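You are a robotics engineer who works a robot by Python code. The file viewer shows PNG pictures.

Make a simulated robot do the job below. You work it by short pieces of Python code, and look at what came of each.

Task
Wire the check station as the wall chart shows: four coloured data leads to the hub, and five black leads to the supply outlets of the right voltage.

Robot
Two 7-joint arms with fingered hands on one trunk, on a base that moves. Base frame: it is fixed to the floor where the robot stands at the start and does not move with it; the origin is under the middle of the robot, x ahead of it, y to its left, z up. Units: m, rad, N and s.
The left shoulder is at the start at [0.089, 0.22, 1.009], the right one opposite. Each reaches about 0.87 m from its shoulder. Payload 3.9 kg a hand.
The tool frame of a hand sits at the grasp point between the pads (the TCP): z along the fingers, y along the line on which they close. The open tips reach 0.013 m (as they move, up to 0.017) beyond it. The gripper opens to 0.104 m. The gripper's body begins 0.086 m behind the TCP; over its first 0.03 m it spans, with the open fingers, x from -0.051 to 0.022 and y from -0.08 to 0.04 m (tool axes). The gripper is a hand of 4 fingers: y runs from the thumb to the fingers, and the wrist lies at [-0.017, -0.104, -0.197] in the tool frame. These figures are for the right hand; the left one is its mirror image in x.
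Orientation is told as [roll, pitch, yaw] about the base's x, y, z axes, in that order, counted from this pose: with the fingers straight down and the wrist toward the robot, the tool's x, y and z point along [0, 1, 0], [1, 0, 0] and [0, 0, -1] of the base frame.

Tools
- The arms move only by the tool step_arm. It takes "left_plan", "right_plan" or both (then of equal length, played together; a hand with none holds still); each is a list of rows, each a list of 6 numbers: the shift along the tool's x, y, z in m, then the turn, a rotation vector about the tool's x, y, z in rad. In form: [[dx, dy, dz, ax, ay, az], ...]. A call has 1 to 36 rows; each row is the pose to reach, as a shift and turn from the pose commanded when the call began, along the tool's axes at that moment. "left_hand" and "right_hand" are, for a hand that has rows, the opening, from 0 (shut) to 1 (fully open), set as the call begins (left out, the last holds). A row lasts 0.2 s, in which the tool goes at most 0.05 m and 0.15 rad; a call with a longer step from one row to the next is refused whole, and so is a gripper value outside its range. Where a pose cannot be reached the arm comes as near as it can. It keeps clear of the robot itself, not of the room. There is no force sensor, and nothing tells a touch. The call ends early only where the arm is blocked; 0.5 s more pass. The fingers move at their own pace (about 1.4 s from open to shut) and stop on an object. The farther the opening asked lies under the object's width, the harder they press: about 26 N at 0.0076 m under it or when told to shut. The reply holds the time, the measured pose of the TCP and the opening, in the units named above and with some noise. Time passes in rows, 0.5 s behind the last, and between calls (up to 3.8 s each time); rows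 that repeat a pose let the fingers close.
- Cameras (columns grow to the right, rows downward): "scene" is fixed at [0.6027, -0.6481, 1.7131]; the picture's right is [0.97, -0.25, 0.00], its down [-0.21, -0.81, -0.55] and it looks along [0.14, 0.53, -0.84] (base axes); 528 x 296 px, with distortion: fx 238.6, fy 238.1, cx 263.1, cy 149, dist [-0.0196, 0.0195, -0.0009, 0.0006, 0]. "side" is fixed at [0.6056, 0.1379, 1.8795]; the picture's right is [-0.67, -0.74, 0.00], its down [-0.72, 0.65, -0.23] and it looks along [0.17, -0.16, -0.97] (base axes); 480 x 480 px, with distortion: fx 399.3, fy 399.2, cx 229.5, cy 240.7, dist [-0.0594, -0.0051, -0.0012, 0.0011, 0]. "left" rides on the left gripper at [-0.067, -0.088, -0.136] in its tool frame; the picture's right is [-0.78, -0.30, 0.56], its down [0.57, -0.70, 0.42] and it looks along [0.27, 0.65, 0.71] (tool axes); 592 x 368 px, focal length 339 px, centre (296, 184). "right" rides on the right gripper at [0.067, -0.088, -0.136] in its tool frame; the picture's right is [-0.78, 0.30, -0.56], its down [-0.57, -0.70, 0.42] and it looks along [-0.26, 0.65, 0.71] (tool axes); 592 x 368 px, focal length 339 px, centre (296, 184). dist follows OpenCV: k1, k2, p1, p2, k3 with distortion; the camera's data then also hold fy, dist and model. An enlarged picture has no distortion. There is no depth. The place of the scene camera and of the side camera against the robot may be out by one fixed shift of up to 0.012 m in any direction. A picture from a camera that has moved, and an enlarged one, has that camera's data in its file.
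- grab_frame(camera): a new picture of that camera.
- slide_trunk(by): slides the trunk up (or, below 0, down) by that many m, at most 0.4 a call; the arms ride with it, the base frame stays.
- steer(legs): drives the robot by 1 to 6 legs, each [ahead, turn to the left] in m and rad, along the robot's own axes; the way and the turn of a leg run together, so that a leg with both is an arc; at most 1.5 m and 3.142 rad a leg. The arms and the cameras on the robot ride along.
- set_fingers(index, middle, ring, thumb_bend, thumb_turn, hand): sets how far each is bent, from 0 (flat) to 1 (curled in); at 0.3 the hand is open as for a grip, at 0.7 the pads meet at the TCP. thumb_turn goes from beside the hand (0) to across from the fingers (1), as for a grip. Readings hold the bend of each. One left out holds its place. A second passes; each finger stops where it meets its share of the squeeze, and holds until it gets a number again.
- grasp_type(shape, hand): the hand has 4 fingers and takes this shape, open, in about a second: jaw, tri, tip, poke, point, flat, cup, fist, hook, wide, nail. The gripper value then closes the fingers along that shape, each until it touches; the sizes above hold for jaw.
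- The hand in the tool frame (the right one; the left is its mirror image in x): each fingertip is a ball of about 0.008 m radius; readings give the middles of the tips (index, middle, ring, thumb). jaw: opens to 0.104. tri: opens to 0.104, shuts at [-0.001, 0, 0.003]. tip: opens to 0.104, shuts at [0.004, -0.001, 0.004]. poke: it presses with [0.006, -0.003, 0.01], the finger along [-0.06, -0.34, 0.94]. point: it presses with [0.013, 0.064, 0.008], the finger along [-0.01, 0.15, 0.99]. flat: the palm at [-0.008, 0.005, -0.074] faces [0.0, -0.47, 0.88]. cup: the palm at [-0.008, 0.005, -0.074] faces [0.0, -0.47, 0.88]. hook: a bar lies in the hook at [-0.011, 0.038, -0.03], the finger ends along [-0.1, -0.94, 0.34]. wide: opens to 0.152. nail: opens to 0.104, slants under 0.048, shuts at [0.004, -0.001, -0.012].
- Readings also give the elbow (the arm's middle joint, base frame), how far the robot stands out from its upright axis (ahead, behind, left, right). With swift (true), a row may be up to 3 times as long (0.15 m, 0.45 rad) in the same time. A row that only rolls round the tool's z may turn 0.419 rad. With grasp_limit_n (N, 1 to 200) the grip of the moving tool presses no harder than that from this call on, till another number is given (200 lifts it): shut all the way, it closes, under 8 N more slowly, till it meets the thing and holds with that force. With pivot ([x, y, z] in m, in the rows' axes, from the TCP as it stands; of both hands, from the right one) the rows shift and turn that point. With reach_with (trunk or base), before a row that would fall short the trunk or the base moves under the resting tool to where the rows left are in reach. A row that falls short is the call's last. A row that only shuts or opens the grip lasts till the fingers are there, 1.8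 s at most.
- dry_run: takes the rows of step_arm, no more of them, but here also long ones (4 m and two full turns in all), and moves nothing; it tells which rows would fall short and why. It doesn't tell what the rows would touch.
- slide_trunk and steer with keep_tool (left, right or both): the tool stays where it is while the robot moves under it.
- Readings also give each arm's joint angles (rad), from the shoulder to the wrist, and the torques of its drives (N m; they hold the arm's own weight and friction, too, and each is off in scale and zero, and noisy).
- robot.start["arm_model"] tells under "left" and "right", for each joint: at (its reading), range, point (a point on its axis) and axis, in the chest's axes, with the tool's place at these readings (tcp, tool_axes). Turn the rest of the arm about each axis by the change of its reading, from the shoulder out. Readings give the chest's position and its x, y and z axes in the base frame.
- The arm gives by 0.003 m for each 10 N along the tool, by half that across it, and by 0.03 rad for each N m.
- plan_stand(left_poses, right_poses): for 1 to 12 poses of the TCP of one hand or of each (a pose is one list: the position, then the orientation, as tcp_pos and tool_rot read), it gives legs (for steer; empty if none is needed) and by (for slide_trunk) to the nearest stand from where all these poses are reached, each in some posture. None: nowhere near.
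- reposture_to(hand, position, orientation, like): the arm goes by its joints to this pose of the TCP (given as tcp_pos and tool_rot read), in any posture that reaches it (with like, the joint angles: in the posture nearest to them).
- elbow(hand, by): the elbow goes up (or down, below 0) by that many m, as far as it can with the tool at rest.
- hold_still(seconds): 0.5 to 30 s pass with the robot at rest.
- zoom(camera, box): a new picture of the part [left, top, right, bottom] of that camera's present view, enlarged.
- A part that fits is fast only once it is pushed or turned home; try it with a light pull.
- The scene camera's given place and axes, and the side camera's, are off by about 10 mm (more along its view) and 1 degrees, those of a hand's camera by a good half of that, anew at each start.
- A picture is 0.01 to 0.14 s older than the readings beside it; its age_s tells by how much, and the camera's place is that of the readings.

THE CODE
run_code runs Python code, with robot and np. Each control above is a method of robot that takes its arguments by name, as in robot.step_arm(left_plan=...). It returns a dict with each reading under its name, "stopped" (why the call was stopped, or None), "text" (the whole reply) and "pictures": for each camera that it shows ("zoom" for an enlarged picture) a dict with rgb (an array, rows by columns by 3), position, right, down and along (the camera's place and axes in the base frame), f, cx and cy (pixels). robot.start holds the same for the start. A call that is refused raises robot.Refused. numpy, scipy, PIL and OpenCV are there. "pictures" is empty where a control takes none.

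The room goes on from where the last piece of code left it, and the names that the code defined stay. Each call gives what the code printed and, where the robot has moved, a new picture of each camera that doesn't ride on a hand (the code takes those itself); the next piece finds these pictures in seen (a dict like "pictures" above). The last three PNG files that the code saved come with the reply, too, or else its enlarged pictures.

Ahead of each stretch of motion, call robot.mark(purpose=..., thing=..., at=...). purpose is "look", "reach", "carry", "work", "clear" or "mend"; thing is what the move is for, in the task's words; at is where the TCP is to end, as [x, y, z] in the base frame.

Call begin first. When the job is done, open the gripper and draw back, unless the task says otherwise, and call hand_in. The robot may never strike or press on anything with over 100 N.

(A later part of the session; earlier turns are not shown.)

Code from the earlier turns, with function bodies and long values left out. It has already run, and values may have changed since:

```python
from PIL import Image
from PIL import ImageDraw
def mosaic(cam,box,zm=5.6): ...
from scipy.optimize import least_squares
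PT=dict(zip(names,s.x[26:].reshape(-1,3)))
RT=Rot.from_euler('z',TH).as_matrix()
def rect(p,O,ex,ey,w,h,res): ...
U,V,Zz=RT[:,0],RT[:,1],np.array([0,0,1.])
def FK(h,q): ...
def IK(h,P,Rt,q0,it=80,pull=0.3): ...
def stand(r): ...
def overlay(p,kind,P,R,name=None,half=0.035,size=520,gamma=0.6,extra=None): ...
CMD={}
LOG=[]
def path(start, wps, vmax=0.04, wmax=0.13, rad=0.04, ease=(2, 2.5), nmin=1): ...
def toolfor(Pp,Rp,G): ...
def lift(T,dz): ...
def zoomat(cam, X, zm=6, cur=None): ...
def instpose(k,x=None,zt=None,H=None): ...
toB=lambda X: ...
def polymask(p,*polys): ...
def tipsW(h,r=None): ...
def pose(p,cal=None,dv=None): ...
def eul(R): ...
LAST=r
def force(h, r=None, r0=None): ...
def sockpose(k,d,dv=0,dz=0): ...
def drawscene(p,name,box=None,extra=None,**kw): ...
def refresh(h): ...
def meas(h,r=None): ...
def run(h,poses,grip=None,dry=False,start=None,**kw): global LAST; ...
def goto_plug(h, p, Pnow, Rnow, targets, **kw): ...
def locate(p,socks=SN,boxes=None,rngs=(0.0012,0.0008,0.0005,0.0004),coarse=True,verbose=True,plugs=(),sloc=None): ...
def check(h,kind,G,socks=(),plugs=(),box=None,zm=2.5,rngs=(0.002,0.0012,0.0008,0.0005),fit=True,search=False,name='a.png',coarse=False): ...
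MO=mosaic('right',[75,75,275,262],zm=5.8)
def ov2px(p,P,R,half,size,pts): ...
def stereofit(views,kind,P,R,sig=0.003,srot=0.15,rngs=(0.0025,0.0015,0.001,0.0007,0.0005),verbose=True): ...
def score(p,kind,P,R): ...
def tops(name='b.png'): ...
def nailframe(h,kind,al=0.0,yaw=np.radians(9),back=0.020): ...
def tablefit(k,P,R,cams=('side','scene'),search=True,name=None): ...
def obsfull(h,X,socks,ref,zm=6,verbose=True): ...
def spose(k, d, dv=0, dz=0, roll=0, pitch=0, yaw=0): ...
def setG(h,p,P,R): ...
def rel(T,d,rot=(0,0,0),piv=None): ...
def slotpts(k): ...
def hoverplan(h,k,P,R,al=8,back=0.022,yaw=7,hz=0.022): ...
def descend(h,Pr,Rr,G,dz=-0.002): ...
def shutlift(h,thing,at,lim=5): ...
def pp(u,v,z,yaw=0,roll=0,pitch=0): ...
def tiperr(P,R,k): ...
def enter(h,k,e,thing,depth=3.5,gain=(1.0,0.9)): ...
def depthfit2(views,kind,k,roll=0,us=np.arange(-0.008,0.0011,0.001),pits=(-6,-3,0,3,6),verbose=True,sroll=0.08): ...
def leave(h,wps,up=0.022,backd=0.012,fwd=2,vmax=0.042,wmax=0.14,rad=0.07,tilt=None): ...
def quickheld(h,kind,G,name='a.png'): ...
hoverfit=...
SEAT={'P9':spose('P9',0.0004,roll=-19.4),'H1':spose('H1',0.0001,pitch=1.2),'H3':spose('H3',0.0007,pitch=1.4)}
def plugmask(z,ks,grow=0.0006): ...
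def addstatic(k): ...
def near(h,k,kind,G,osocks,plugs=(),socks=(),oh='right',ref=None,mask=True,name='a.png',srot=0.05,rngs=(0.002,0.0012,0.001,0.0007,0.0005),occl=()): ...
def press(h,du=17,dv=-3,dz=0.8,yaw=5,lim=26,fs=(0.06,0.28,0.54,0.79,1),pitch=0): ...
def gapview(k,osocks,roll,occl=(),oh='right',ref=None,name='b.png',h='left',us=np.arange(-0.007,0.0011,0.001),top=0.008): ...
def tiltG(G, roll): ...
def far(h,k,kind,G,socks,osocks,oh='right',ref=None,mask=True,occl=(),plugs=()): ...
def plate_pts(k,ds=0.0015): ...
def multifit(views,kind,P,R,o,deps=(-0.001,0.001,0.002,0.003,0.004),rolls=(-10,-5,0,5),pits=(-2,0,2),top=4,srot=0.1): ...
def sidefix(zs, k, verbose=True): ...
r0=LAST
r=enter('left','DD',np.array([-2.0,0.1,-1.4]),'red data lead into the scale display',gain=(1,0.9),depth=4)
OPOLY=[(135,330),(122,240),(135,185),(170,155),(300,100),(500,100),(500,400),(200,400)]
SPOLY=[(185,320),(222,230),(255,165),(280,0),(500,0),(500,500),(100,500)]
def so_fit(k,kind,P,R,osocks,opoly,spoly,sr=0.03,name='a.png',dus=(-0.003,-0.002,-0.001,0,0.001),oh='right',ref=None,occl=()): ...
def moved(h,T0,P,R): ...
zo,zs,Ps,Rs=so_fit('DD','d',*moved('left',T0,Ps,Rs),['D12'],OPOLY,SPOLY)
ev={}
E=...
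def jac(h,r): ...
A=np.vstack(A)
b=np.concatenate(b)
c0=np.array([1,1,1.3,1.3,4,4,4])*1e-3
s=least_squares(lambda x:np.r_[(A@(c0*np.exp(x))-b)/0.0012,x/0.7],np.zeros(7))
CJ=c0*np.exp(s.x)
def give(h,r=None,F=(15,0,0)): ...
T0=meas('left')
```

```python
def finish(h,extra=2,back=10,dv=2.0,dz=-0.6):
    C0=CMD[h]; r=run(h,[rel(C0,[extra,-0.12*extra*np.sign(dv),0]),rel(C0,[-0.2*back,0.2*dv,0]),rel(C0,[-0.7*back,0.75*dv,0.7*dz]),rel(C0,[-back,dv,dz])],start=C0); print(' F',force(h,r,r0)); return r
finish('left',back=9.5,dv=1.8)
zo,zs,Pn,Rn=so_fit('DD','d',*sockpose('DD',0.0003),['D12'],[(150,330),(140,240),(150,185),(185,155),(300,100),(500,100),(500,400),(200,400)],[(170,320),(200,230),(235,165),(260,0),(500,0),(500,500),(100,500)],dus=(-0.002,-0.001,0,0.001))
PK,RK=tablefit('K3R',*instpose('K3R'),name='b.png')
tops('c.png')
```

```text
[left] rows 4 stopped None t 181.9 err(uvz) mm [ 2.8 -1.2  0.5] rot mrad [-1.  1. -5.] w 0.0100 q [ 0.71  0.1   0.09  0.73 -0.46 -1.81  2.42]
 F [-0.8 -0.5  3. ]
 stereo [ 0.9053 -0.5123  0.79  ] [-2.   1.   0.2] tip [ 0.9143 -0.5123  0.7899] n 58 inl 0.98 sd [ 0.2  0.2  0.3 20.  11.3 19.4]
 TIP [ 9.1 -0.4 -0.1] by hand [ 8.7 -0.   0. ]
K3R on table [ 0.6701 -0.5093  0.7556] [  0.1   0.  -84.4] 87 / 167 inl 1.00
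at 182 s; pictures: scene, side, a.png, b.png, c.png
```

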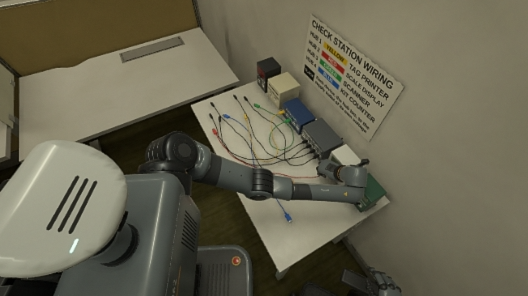

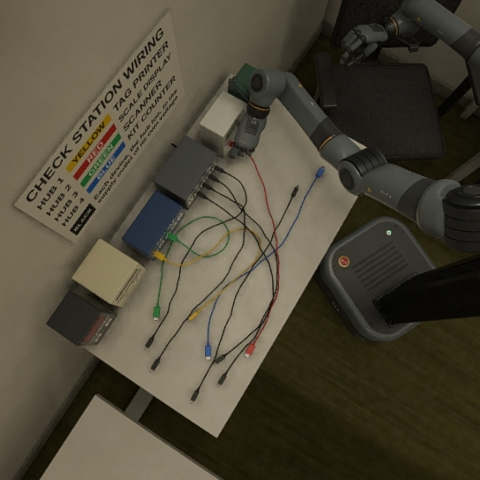

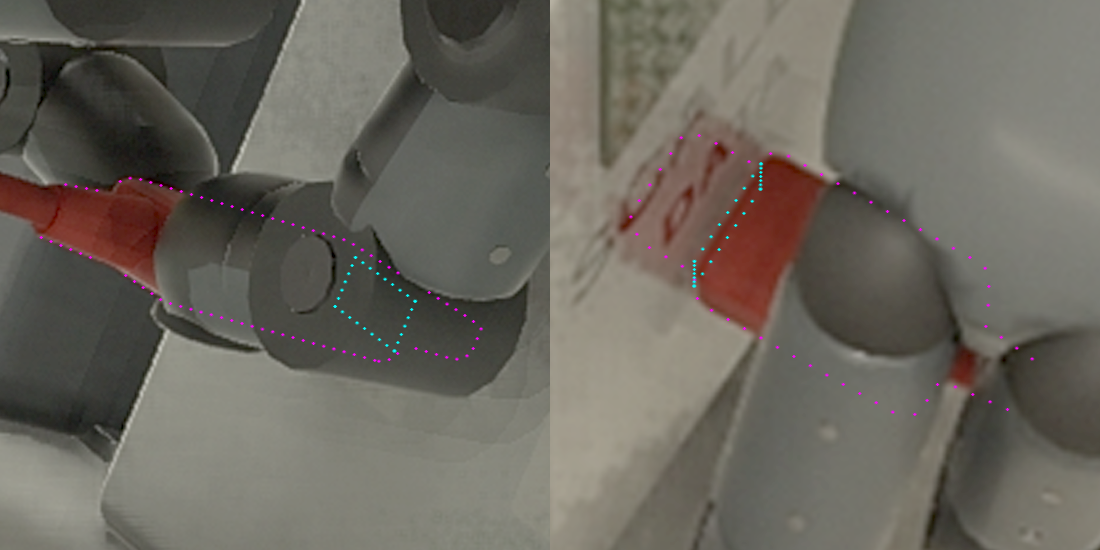

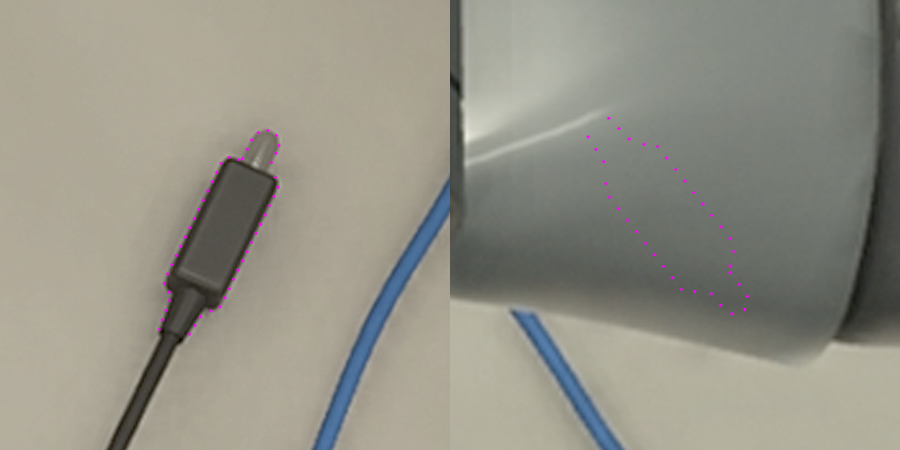

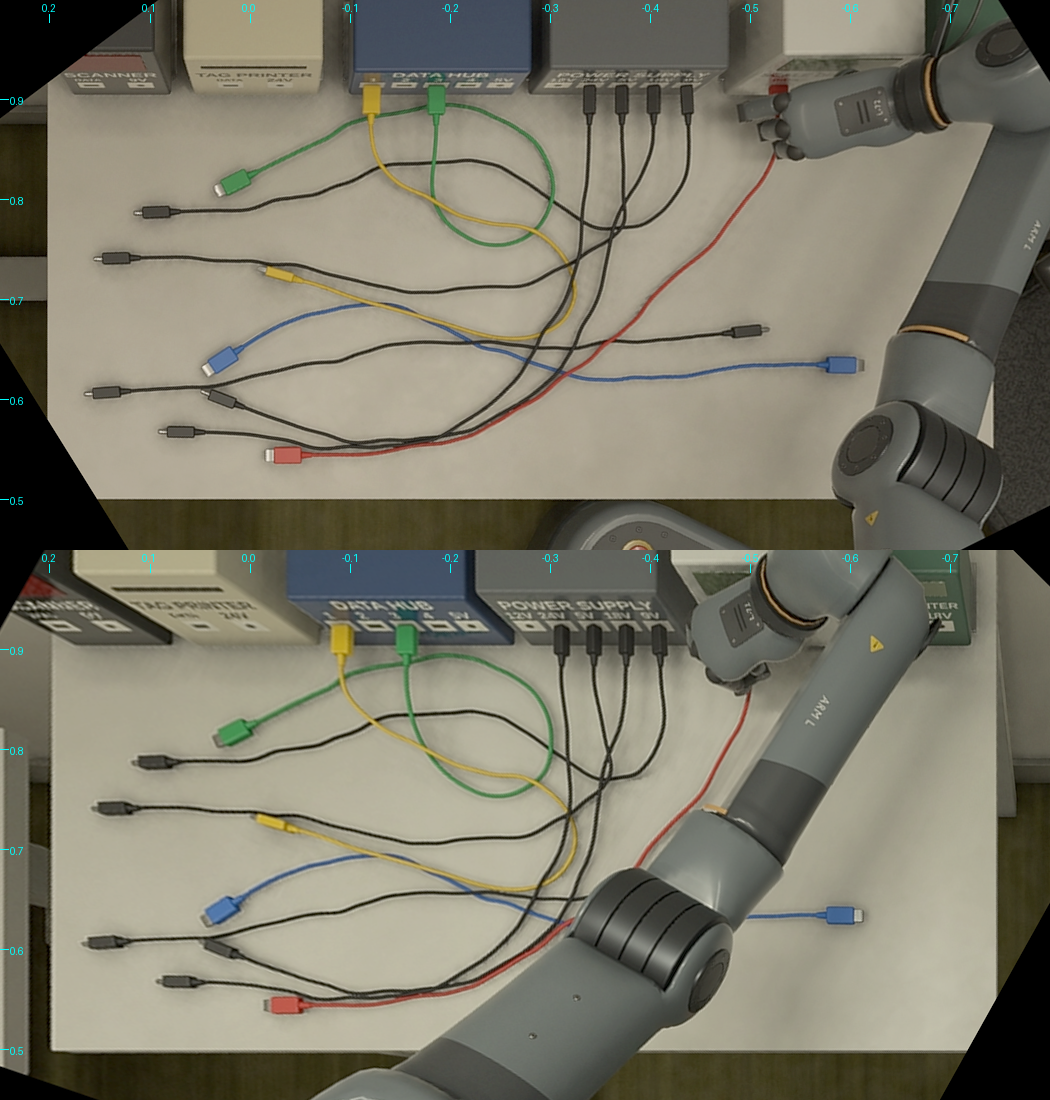

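```python
SEAT['DD']=(Pn,Rn); addstatic('DD')
Gk=(np.array([-0.0235,-0.009,-0.005]),nailframe('left','k',np.radians(8),np.radians(9))[1])
for k,ro in(('D12',7),('CD',-2)):
    T=toolfor(*spose(k,-0.012,roll=ro,yaw=4),Gk); A=toolfor(*spose(k,0.07,roll=ro),Gk)
    d=run('left',[A,T],dry=True,start=CMD['left']); print(k,d['text'][:500])
    Rb=np.array(LAST['chest axes']).T; q,e,m,pt=IK('left',Rb.T@(T[0]-LAST['chest position']),Rb.T@T[1],LAST['left_joint angles']); print(np.round(q,2),e)
```

```text
D12 every row is in reach
left fingertips at the last pose, as now bent (base frame): [[1.012, -0.289, 0.796], [0.997, -0.316, 0.836], [0.981, -0.328, 0.839], [1.016, -0.315, 0.793]]
[ 0.92  0.21 -0.57  0.44  0.16 -1.77  2.58] 3.166126578085386e-14
CD left hand would fall short: row 2 (row 2: the arm is stretched; short by 0.017 m and 0.017 rad; the last pose is in reach with the trunk moved by -0.05 m; with reach_with the robot looks for a place from which the rows are in reach)
left fingertips at the last pose, as now bent (base frame): [[1.035, -0.372, 0.793], [1.018, -0.393, 0.836], [1.001, -0.404, 0.84], [1.039, -0.399, 0.794]]
[ 1.21  0.14 -1.74  0.25  1.49 -1.54  2.71] 0.006605060247656223
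at 182 s; pictures: scene, side
```

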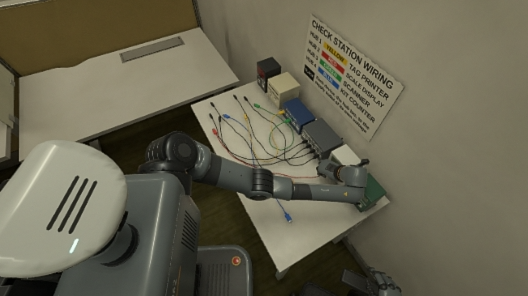

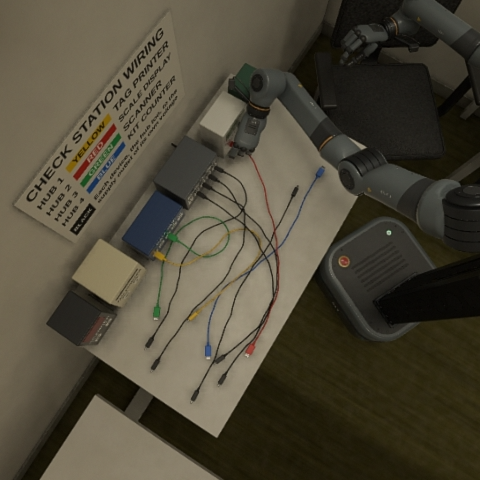

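```python
PB,RB=instpose('BR')
Gp,Tk,_=hoverplan('left','K3R',PK,RK,yaw=13); Gb,Tb,_=hoverplan('left','BR',PB,RB,yaw=13)
tg={'K3R':Tk,'D12far':toolfor(*spose('D12',0.07,roll=7),Gk),'D12':toolfor(*spose('D12',-0.01,roll=7,yaw=4),Gk),'BR':Tb,'CDfar':toolfor(*spose('CD',0.07,roll=-2),Gk),'CD':toolfor(*spose('CD',-0.01,roll=-2,yaw=4),Gk)}
Rb=np.array(LAST['chest axes']).T
for dz,df in((0,0),(-0.06,0),(-0.1,0),(-0.14,0),(0,0.05),(-0.05,0.04)):
    print('dz',dz,'fwd',df)
    for k,T in tg.items():
        q,e,m,pt=IK('left',Rb.T@(T[0]-np.array(LAST['chest position'])-dz*Zz-df*Rb[:,0]),Rb.T@T[1],[0.3,0.8,-0.6,1.5,0.4,-1.4,2.3],it=120); print('  ',k,np.round(q,2),'e %.3f'%e,'margin %.2f'%m.min())
```

```text
dz 0 fwd 0
   K3R [-0.44  0.68 -0.46  2.1  -0.25 -1.16  1.57] e 0.000 margin 0.42
   D12far [ 0.5  -0.1   0.07  1.02 -0.74 -1.89  2.28] e 0.000 margin 0.11
   D12 [ 0.9   0.27 -0.72  0.53  0.32 -1.8   2.63] e 0.000 margin 0.20
   BR [-0.33  0.52 -0.64  2.06 -0.39 -1.24  1.5 ] e 0.000 margin 0.45
   CDfar [ 0.62 -0.06 -0.14  0.94 -0.38 -1.92  2.48] e 0.000 margin 0.09
   CD [ 1.22  0.25 -1.74  0.45  1.48 -1.55  2.8 ] e 0.004 margin 0.20
dz -0.06 fwd 0
   K3R [-0.47  0.66 -0.37  2.27 -0.19 -1.3   1.44] e 0.000 margin 0.24
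   D12far [ 0.53 -0.15  0.14  1.17 -0.88 -1.98  2.13] e 0.000 margin 0.03
   D12 [ 0.84  0.07  0.06  0.66 -0.53 -1.91  2.35] e 0.000 margin 0.10
   BR [-0.36  0.45 -0.57  2.23 -0.37 -1.38  1.33] e 0.000 margin 0.29
   CDfar [ 0.63 -0.05 -0.13  1.1  -0.4  -2.01  2.4 ] e 0.025 margin 0.00
   CD [ 1.    0.21 -0.6   0.61  0.34 -1.89  2.65] e 0.000 margin 0.12
dz -0.1 fwd 0
   K3R [-0.47  0.61 -0.31  2.38 -0.16 -1.4   1.34] e 0.000 margin 0.14
   D12far [ 1.01  0.9  -1.27  1.62  1.12 -2.01  3.  ] e 0.045 margin 0.00
   D12 [ 0.88 -0.02  0.3   0.75 -0.82 -1.93  2.21] e 0.000 margin 0.07
   BR [-0.35  0.37 -0.53  2.32 -0.39 -1.48  1.21] e 0.000 margin 0.19
   CDfar [ 0.97  0.68 -1.08  1.46  1.02 -2.01  3.  ] e 0.039 margin 0.00
   CD [ 0.98  0.11 -0.23  0.66 -0.07 -1.98  2.51] e 0.000 margin 0.03
dz -0.14 fwd 0
   K3R [-0.44  0.55 -0.25  2.47 -0.13 -1.53  1.24] e 0.000 margin 0.05
   D12far [ 1.39  1.   -1.65  1.7   1.45 -1.89  3.  ] e 0.063 margin 0.00
   D12 [ 1.36  0.81 -1.61  1.23  1.39 -1.88  2.98] e 0.000 margin 0.03
   BR [-0.33  0.27 -0.5   2.4  -0.41 -1.59  1.09] e 0.000 margin 0.11
   CDfar [ 1.33  0.84 -1.48  1.56  1.43 -1.88  3.  ] e 0.066 margin 0.00
   CD [ 1.01  0.32 -0.6   0.88  0.41 -2.01  2.66] e 0.040 margin 0.00
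dz 0 fwd 0.05
   K3R [-0.59  0.77 -0.48  2.18 -0.33 -1.11  1.68] e 0.000 margin 0.33
   D12far [ 0.31 -0.14  0.02  1.27 -0.8  -1.94  2.22] e 0.000 margin 0.07
   D12 [ 0.63 -0.03  0.14  0.84 -0.69 -1.85  2.33] e 0.000 margin 0.15
   BR [-0.47  0.58 -0.68  2.15 -0.48 -1.21  1.56] e 0.000 margin 0.36
   CDfar [ 0.42 -0.14 -0.11  1.2  -0.55 -1.97  2.39] e 0.000 margin 0.03
   CD [ 0.74  0.03 -0.15  0.77 -0.25 -1.87  2.54] e 0.000 margin 0.13
dz -0.05 fwd 0.04
   K3R [-0.61  0.71 -0.39  2.32 -0.26 -1.22  1.52] e 0.000 margin 0.19
   D12far [ 0.73  0.84 -1.08  1.68  0.88 -2.01  3.  ] e 0.057 margin 0.00
   D12 [ 0.69 -0.09  0.28  0.91 -0.86 -1.9   2.21] e 0.000 margin 0.11
   BR [-0.49  0.5  -0.61  2.28 -0.45 -1.32  1.39] e 0.000 margin 0.23
   CDfar [ 0.73  0.6  -0.93  1.54  0.77 -2.01  3.  ] e 0.047 margin 0.00
   CD [ 0.78 -0.03  0.01  0.83 -0.42 -1.95  2.43] e 0.000 margin 0.06
at 182 s; pictures: none, as the robot has not moved
```

```python
G,Tg,Th=hoverplan('left','K3R',PK,RK,yaw=13); G=tiltG(G,-2.5); Tg=toolfor(PK,RK,G); Th=lift(Tg,0.022)
W1=toolfor(*pp(0.81,-0.515,0.85,-18,0),G)
ps=leave('left',[W1,lift(Th,0.025),Th],up=0.026,backd=0.02)
d=run('left',ps,dry=True,start=CMD['left']); print(len(ps),d['text'][:300])
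if d['text'].startswith('every'):
    robot.mark(purpose='reach',thing='black lead for the scale display (12 V)',at=[float(x) for x in Tg[0]])
    r=run('left',ps,grip=0.22,start=CMD['left'])
    Pr,Rr=hoverfit('left','K3R',PK,RK)
    zo=obsfull('right',PT['DD']-0.01*U,['P9','D12'],MO); zs=zoomat('side',PT['DD']-0.015*U)
    Pn,Rn=depthfit2([zo,zs],'d','DD',0,us=np.arange(-0.003,0.0011,0.001)); SEAT['DD']=(Pn,Rn); addstatic('DD')
    Image.fromarray(np.hstack([overlay(z,'d',Pn,Rn,half=0.03,size=550,gamma=0.55) for z in (zo,zs)])).save('b.png')
```

```text
18 every row is in reach
left fingertips at the last pose, as now bent (base frame): [[0.789, -0.291, 0.781], [0.767, -0.276, 0.824], [0.754, -0.261, 0.828], [0.763, -0.298, 0.782]]
[left] rows 18 stopped None t 185.9 err(uvz) mm [ 4.2 -3.3  0.9] rot mrad [-2.  5.  1.] w 0.0227 q [-0.46  0.42 -0.31  2.14 -0.24 -1.24  1.25]
 as read [ 0.6704 -0.5089  0.7556] [  0.8  -0.1 -84.6] diff [0.3 0.4 0. ] 158 / 206 inl 0.99
 observer shift px [2 3] q 2.33/0.30 n 146 med 0.40
 DEPTH DD shoulder [-0.3 -0.1  0.3] [-2.7  0.8  0.5] 211 0.98 [0.1 0.1 0.1 6.3 3.  6.8] score 7.91
at 186 s; pictures: scene, side, a.png, b.png
```

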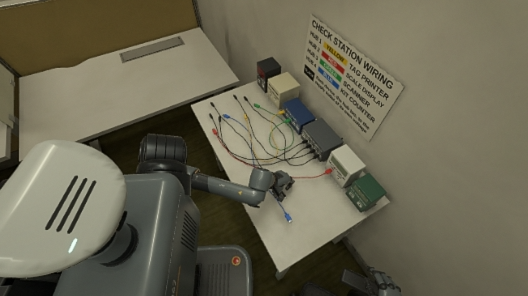

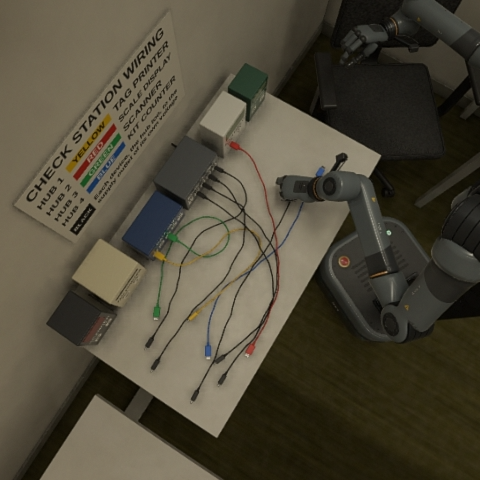

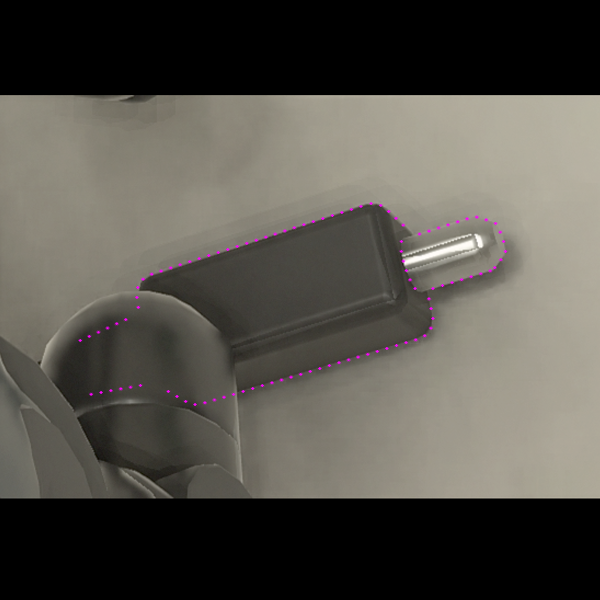

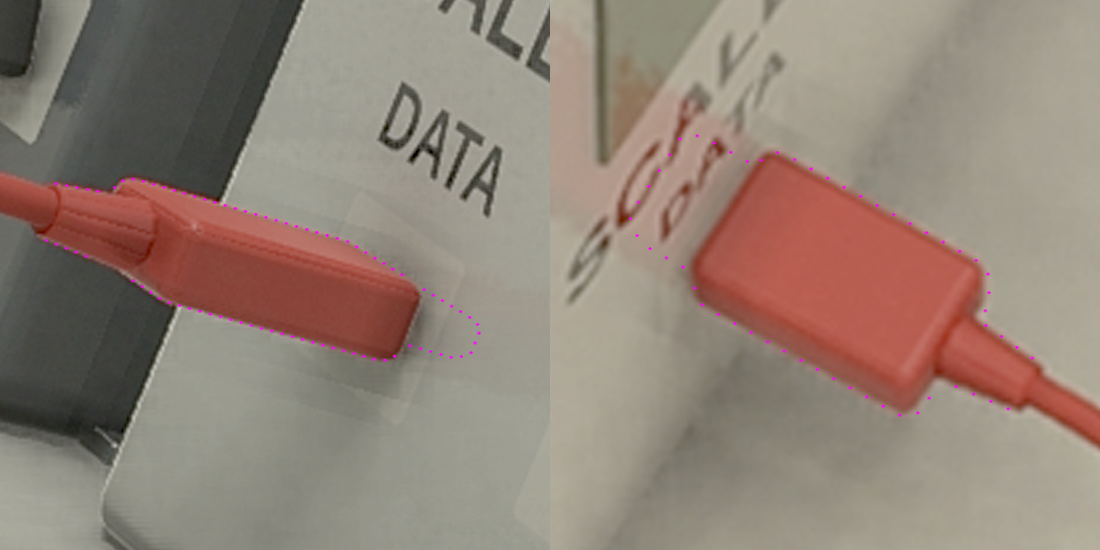

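```python
Tg=descend('left',Pr,Rr,G,dz=-0.003)
tz=tipsW('left')[[0,3],2]
if tz.min()<0.7605:
    shutlift('left','black lead for the scale display (12 V)',toolfor(*sockpose('D12',0),G)[0])
    G1=quickheld('left','k',G)
```

```text
[left] rows 4 stopped None t 186.9 err(uvz) mm [ 0.3 -1.3  1.1] rot mrad [-1. -9. -4.] w 0.0234 q [-0.48  0.41 -0.32  2.08 -0.27 -1.15  1.27]
 F [-2.7  0.9 -4.3] tips [[ 0.689  -0.4871  0.7575]
 [ 0.6499 -0.4903  0.7604]]
[left] rows 1 stopped None t 188.4 err(uvz) mm [ 0.1 -1.1  1.4] rot mrad [ 0. -8. -5.] w 0.0089 q [-0.48  0.41 -0.32  2.08 -0.28 -1.15  1.27]
[left] rows 5 stopped None t 189.9 err(uvz) mm [-1.3  0.7 -1.5] rot mrad [-1. -4. -3.] w 0.0070 q [-0.49  0.42 -0.3   2.18 -0.24 -1.24  1.23]
 plug true [ 0.6662 -0.5082  0.7852] [ -2.7  -0.8 -88.5] n 148 / 205 inl 0.99 sd [ 0.2  0.3  0.6 24.5 11.9  7.2] | shift in hand [-0.2 -2.8  0. ] [-2.9 -0.7 -3.7] | read->true [ 0.  0. -0.]
[-0.0234 -0.009  -0.0047]
at 190 s; pictures: scene, side, a.png
```

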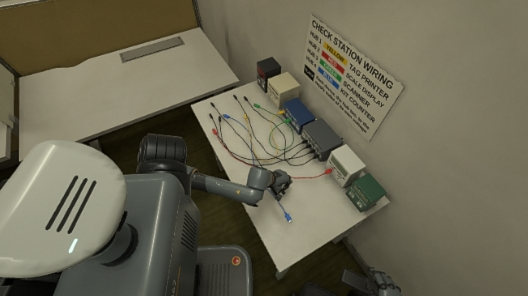

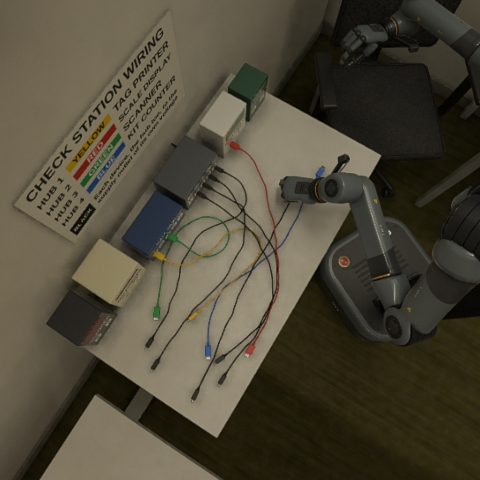

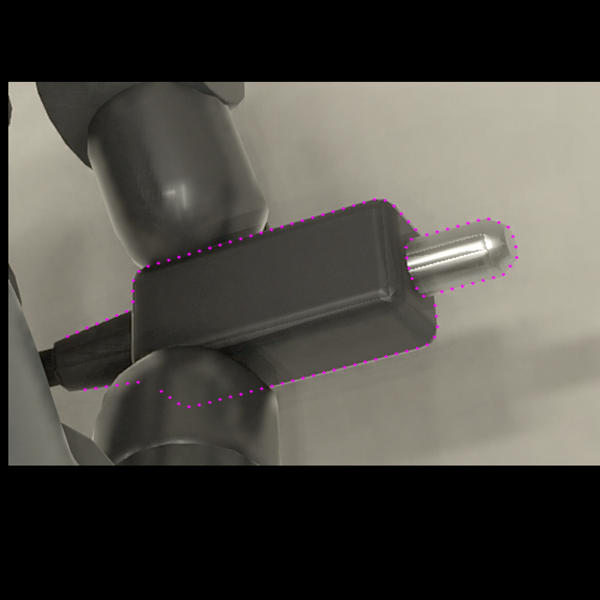

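```python
G=G1
ps=path(meas('left'),[toolfor(*pp(0.70,-0.555,0.805,-65,0),G),toolfor(*pp(0.785,-0.572,0.803,-12,4),G),toolfor(*spose('D12',0.065,roll=5),G)],vmax=0.03,rad=0.06)
d=run('left',ps,dry=True); print(len(ps),d['text'][:200])
if d['text'].startswith('every'):
    r=run('left',ps,grip=0,grasp_limit_n=16); BUSY=set()
    p,zp,P,R,G1=check('left','k',G,socks=['DD','D12'],plugs=['D_DD'],search=True,name=None); drawscene(p,'c.png')
    zo=obsfull('right',P+0.03*U,['P9','D12'],MO); zs=zoomat('side',P)
    Image.fromarray(np.hstack([overlay(z,'k',P,R,half=0.03,size=500,gamma=0.55) for z in (zp,zo,zs)])).save('a.png'); tops('b.png')
```

```text
15 every row is in reach
left fingertips at the last pose, as now bent (base frame): [[0.935, -0.31, 0.796], [0.921, -0.336, 0.831], [0.906, -0.349, 0.836], [0.941, -0.335, 0.794]]
[left] rows 15 stopped None t 193.4 err(uvz) mm [-0.1 -0.2  1.7] rot mrad [3. 2. 0.] w 0.0057 q [ 0.56 -0.01 -0.04  0.96 -0.49 -1.98  2.46]
 locate2 score 323 dv [-0.5 -0.5  0.9  0.3  0.3  1.1] sd at plug [0.05 0.17 0.28]
 marker q 0.85 says uv shift [-0.34 -0.74]
 fused dv [-0.8 -0.2  0.7  1.4  1.2  0.4] at plug sd [0.05 0.15 0.26]
 plug true [ 0.8394 -0.56    0.7919] [ 4.2 -0.5 -1.5] n 140 / 200 inl 0.91 sd [ 0.3  0.3  0.6 25.  11.9  7.5] | shift in hand [-0.2 -0.6  0.3] [-1.  -0.7 -1.3] | read->true [-0.6  0.8  0. ]
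 observer shift px [2 3] q 1.10/0.16 n 103 med 0.41
at 193 s; pictures: scene, side, c.png, a.png, b.png
```

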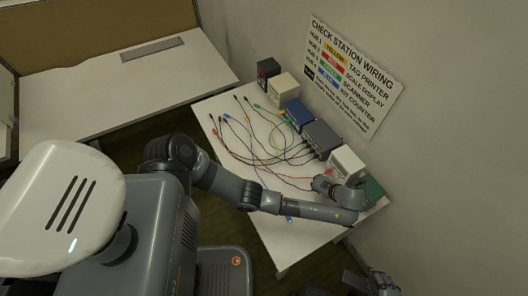

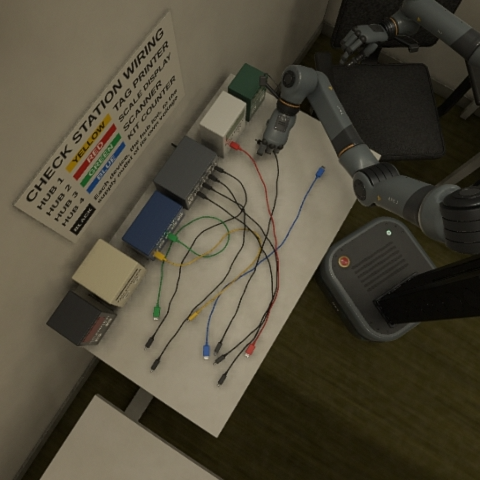

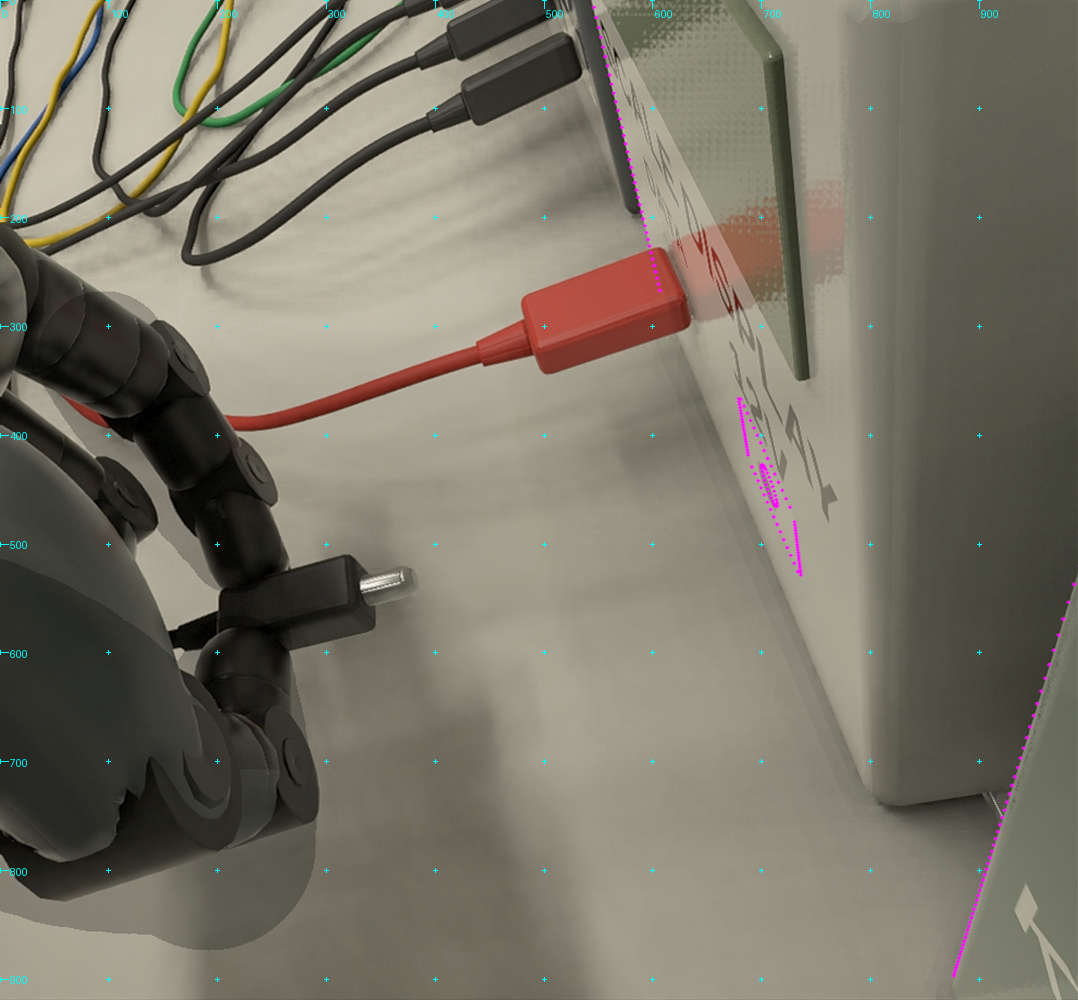

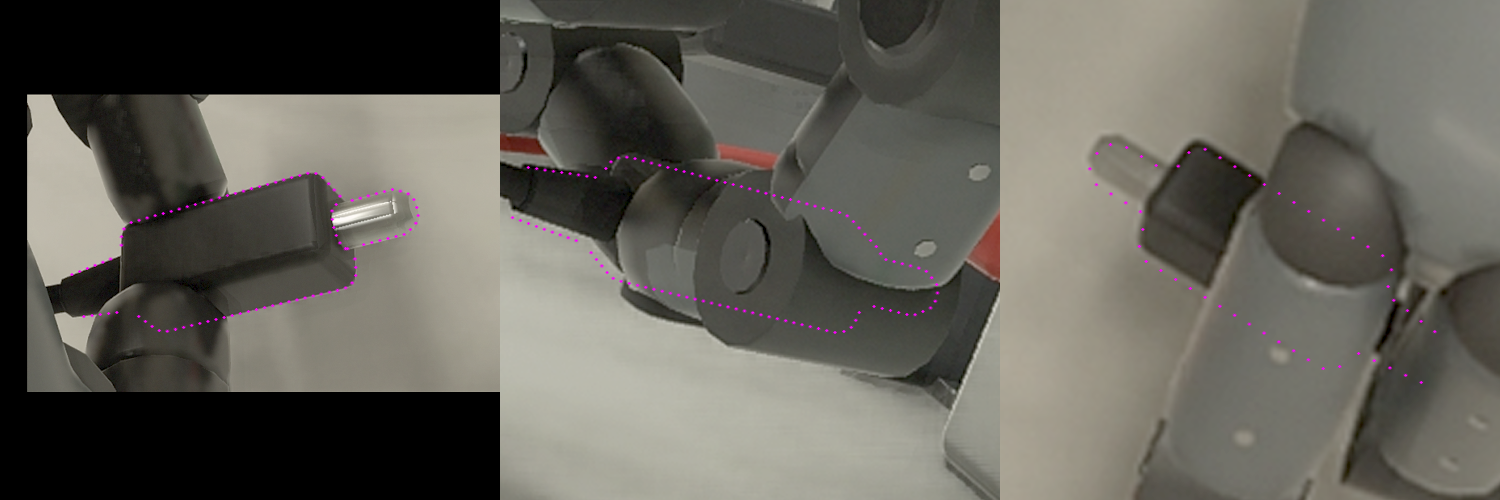

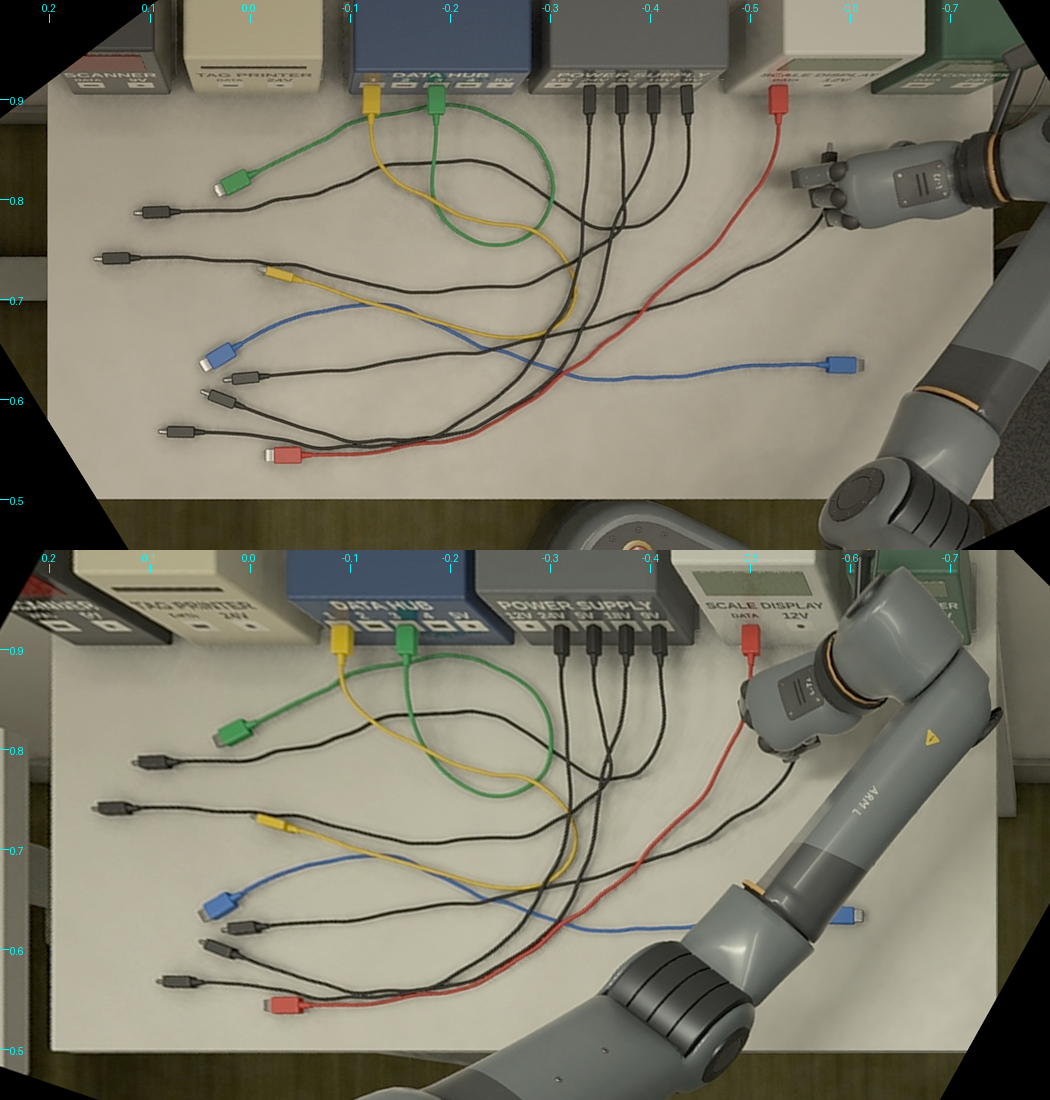

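```python
OP2=[(125,330),(118,235),(135,185),(170,155),(300,50),(500,50),(500,400),(200,400)]; SP2=[(200,300),(235,210),(262,175),(280,0),(500,0),(500,500),(100,500)]
polymask(zo,ov2px(zo,P,R,0.03,500,OP2)); polymask(zs,ov2px(zs,P,R,0.03,500,SP2))
Ps,Rs=multifit([zp,zo,zs],'k',P,R,pose(zp)[0],deps=(-0.001,0,0.001,0.002),rolls=(-4,0,4),top=2); print(tiperr(Ps,Rs,'D12'))
Image.fromarray(np.hstack([overlay(z,'k',Ps,Rs,half=0.03,size=500,gamma=0.55) for z in (zp,zo,zs)])).save('b.png')
G=setG('left',p,Ps,Rs); print(G[0])
tg=goto_plug('left',p,Ps,Rs,[spose('D12',0.04,roll=5),spose('D12',0.0135,roll=5,dz=0.0005),spose('D12',-0.01,roll=5,yaw=4)])
d=run('left',path(meas('left'),tg,vmax=0.018,ease=(1.5,3)),dry=True); print(d['text'][:100])
if d['text'].startswith('every'):
    T0=meas('left'); r=run('left',path(meas('left'),tg[:2],vmax=0.018,ease=(1.5,3)))
    P,R=moved('left',T0,Ps,Rs)
    zo,zs,Ps,Rs=so_fit('D12','k',P,R,['CD','C18'],OP2,SP2,dus=(-0.002,-0.001,0,0.001,0.002)); drawscene(zo,'c.png')
```

```text
cand [ 0.8397 -0.5606  0.7927] [ 4.6 -0.6 -1.5] score 5.90
  cand [ 0.8397 -0.5606  0.7927] [ 5.1 -0.6 -1.6] score 5.96
[-56.5  -0.9   2.9]
[-0.0233 -0.0101 -0.0059]
left hand would fall short: row 6 (row 6: the arm is stretched; short by 0.007 m and 0.017 rad; the
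at 193 s; pictures: scene, side, b.png
```

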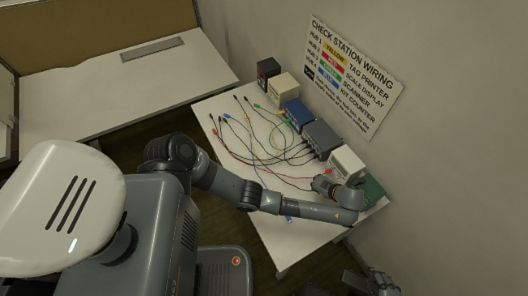

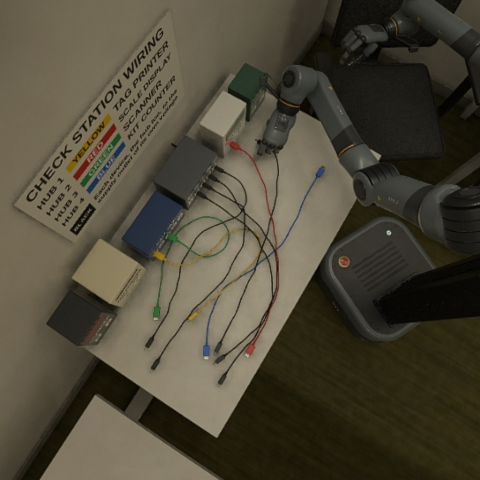

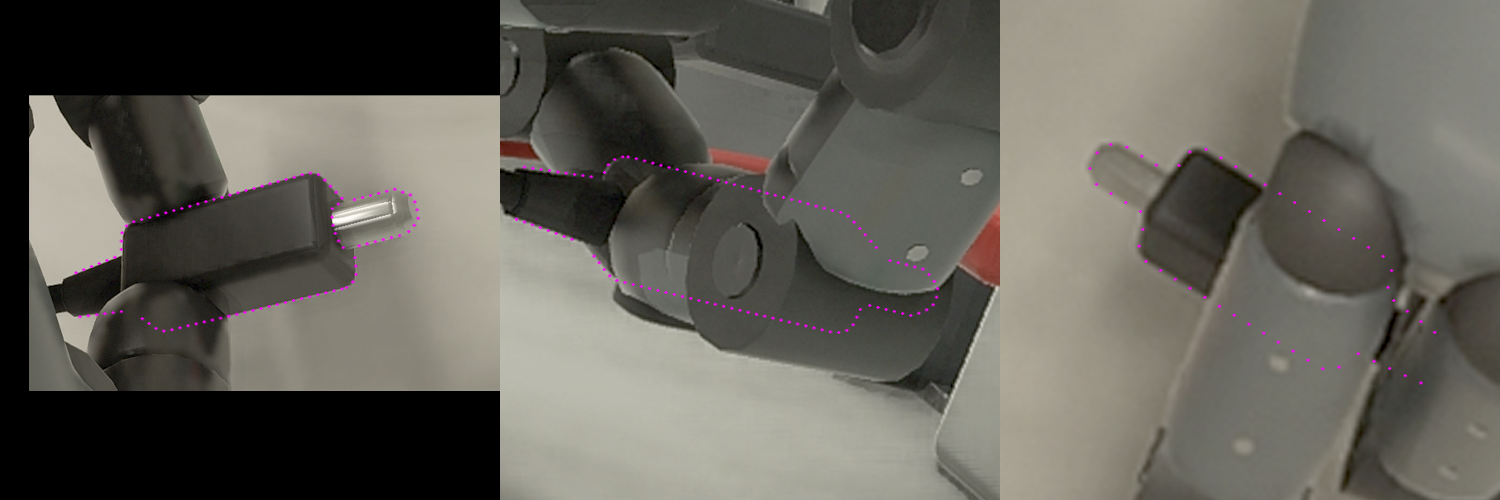

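```python
ims=[]
for cam,box in(('side',[280,120,470,360]),('scene',[170,200,400,296])):
    m=mosaic(cam,box,zm=2.5); im=rect(m,toB([0.75,-0.25,0.03]),-V,-U,0.9,0.8,0.0016); im=((im/255.)**0.5*255).astype(np.uint8); I=Image.fromarray(im); d_=ImageDraw.Draw(I)
    st=stand(LAST)
    for f_,col in((0,(0,255,255)),(0.04,(255,0,255))):
        c=st[:2]+f_*np.array([np.cos(st[2]),np.sin(st[2])]); Rr=np.array([[np.cos(st[2]),-np.sin(st[2])],[np.sin(st[2]),np.cos(st[2])]])
        q=[c+Rr@np.array(a) for a in((.25,.23),(.25,-.23),(-.235,-.23),(-.235,.23),(.25,.23))]; d_.line([((-0.25-b)/0.0016,(0.75-a)/0.0016) for a,b in q],fill=col)
    ims.append(np.array(I))
Image.fromarray(np.hstack(ims)).save('a.png'); print(stand(LAST))
```

```text
[ 0.184  -0.5881 -0.4572]
at 193 s; pictures: a.png
```

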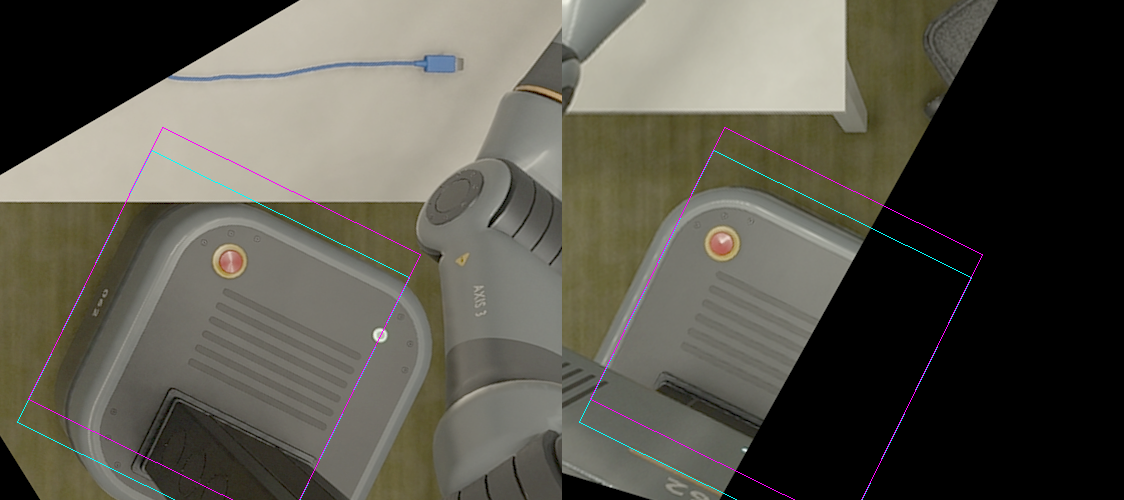

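```python
robot.mark(purpose='carry',thing='black lead for the scale display (12 V)',at=[float(x) for x in tg[1][0]])
T0=meas('left')
r=robot.steer(legs=[[0.04,0.0]]); LAST=r; LOG.append(r); print(r['stopped'],r['clock'],stand(r)); refresh('left'); refresh('right')
P,R=moved('left',T0,Ps,Rs); print(tiperr(P,R,'D12'),eul(R))
MO1=MO
MO=mosaic('right',[150,60,592,330],zm=4); MO['dv']=MO1['dv'].copy(); locate(MO,socks=['P12','P24','P5','P18','P9','D12','CD','C18'],coarse=True,rngs=(0.0012,0.0008,0.0006),sloc=np.array([0.002]*3+[0.004]*3)); drawscene(MO,'b.png')
zo,zs,Ps,Rs=so_fit('D12','k',P,R,['D12','P9'],OP2,SP2,dus=(-0.002,-0.001,0,0.001,0.002))
```

```text
None 194.8 [ 0.2196 -0.6073 -0.4579]
[-22.9 -19.    3.1] [ 5.  -0.9 -1.7]
 coarse [('D12', 0.99), ('CD', 0.99), ('C18', 0.98)] [ 0.   1.2 -0.3 -0.8  0.1  0.9]
 locate n 504 med 0.35 dv [ 0.6  0.9  1.1 -1.7 -2.1  2.8] sd [0.4 0.4 0.5 1.1 0.7 0.9] | at plug (uvz) [0.39 0.31 0.33]
 stereo [ 0.8755 -0.5779  0.7939] [ 4.3 -0.8 -1.5] tip [ 0.8845 -0.5782  0.794 ] n 78 inl 0.95 sd [ 0.2  0.2  0.3 26.2  9.4 16.4]
 TIP [-20.8 -18.3   4.1] by hand [-22.9 -19.    3.1]
at 195 s; pictures: scene, side, b.png, a.png
```

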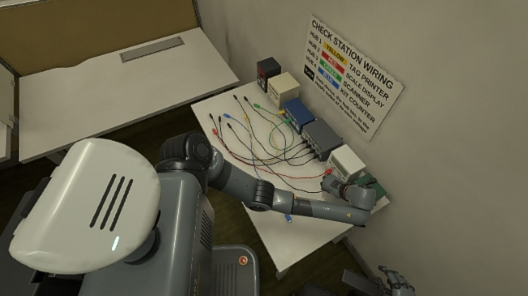

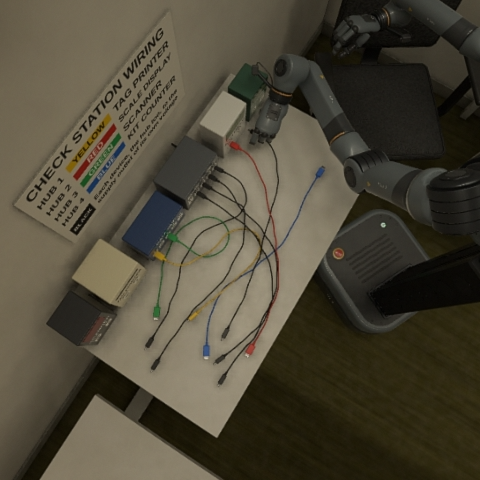

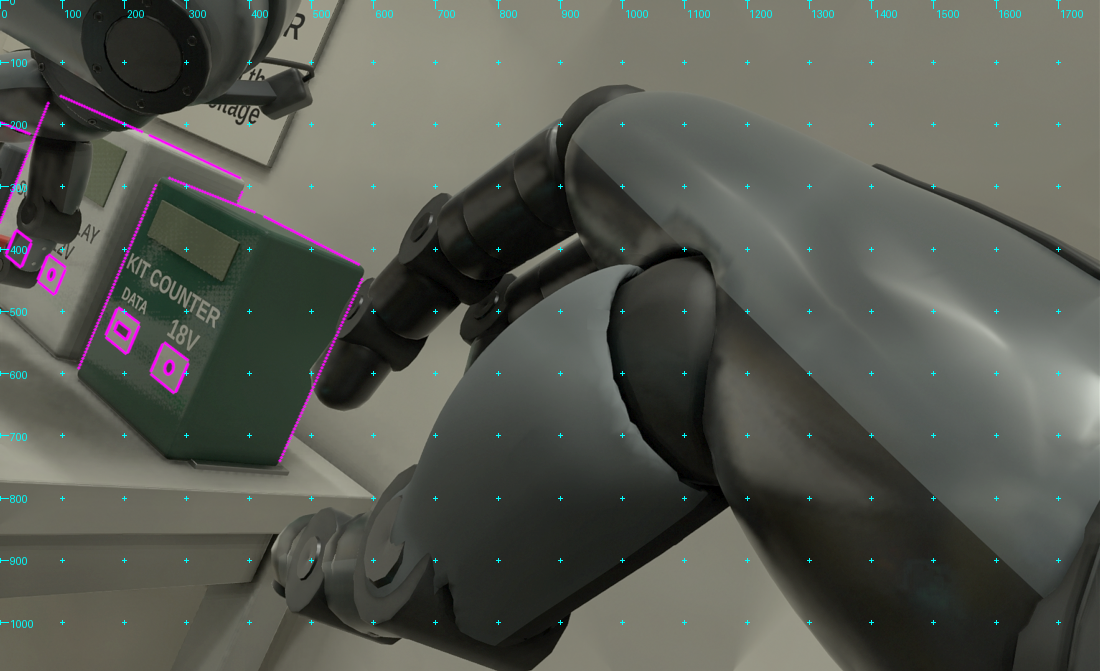

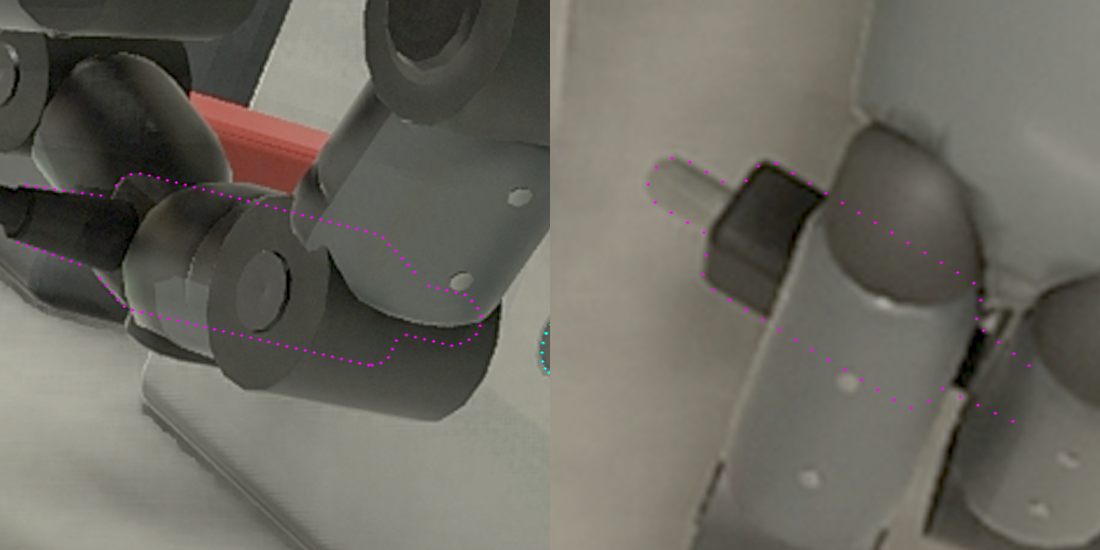

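```python
MO=mosaic('right',[20,60,280,260],zm=4.5); MO['dv']=MO1['dv'].copy(); locate(MO,socks=['H4','H5','P12','P24','TD','T24','SD','S9','D12','CD','C18'],coarse=True,rngs=(0.0012,0.0008,0.0006),sloc=np.array([0.002]*3+[0.004]*3)); drawscene(MO,'b.png')
zo,zs,Ps,Rs=so_fit('D12','k',Ps,Rs,['D12','CD'],OP2,SP2,dus=(-0.001,0,0.001))
def goto_rel(h,Pnow,Rnow,targets):
    # tool poses (as read) that move the held plug from its true pose to the true targets
    T=meas(h); return [(Pt+Rt@Rnow.T@(T[0]-Pnow),Rt@Rnow.T@T[1]) for Pt,Rt in targets]
tg=goto_rel('left',Ps,Rs,[spose('D12',0.022,roll=5,dz=0.0005),spose('D12',0.0135,roll=5,dz=0.0003),spose('D12',-0.01,roll=5,yaw=4)])
d=run('left',path(meas('left'),tg,vmax=0.018,ease=(1.5,3)),dry=True); print(d['text'][:200])
if d['text'].startswith('every'):
    T0=meas('left'); r=run('left',path(meas('left'),tg[:2],vmax=0.014,ease=(1.5,2.5)))
    P,R=moved('left',T0,Ps,Rs)
    zo,zs,Ps,Rs=so_fit('D12','k',P,R,['CD'],OP2,SP2,dus=(-0.002,-0.001,0,0.001,0.002)); drawscene(zo,'c.png')
```

```text
coarse [('D12', 0.99), ('CD', 0.98), ('C18', 0.98)] [-0.   1.2 -0.3 -0.9  0.2  0.8]
 locate n 1134 med 0.36 dv [ 0.2  1.7  2.   0.4 -1.9  1.9] sd [0.2 0.2 0.4 0.6 0.2 0.5] | at plug (uvz) [0.24 0.26 0.19]
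 stereo [ 0.8755 -0.5781  0.7937] [ 3.6 -0.6 -1.2] tip [ 0.8845 -0.5783  0.7938] n 83 inl 0.93 sd [ 0.1  0.2  0.2 21.2  8.6 14.9]
 TIP [-20.8 -18.4   3.8] by hand [-20.8 -18.3   4.1]
every row is in reach
left fingertips at the last pose, as now bent (base frame): [[1.008, -0.295, 0.793], [0.997, -0.322, 0.834], [0.982, -0.336, 0.838], [1.016, -0.318, 0.791]]
[left] rows 5 stopped None t 196.2 err(uvz) mm [ 2.1 -0.6 -1.9] rot mrad [ 1.  3. -2.] w 0.0067 q [ 0.62  0.03 -0.03  0.86 -0.47 -1.95  2.47]
 stereo [ 0.8935 -0.5607  0.7888] [ 3.7  0.3 -0.1] tip [ 0.9025 -0.5608  0.7888] n 78 inl 0.88 sd [ 0.2  0.2  0.3 22.2  9.1 15.5]
 TIP [-2.8 -0.8 -1.2] by hand [-2.4 -0.7 -1.7]
at 196 s; pictures: scene, side, b.png, a.png, c.png
```

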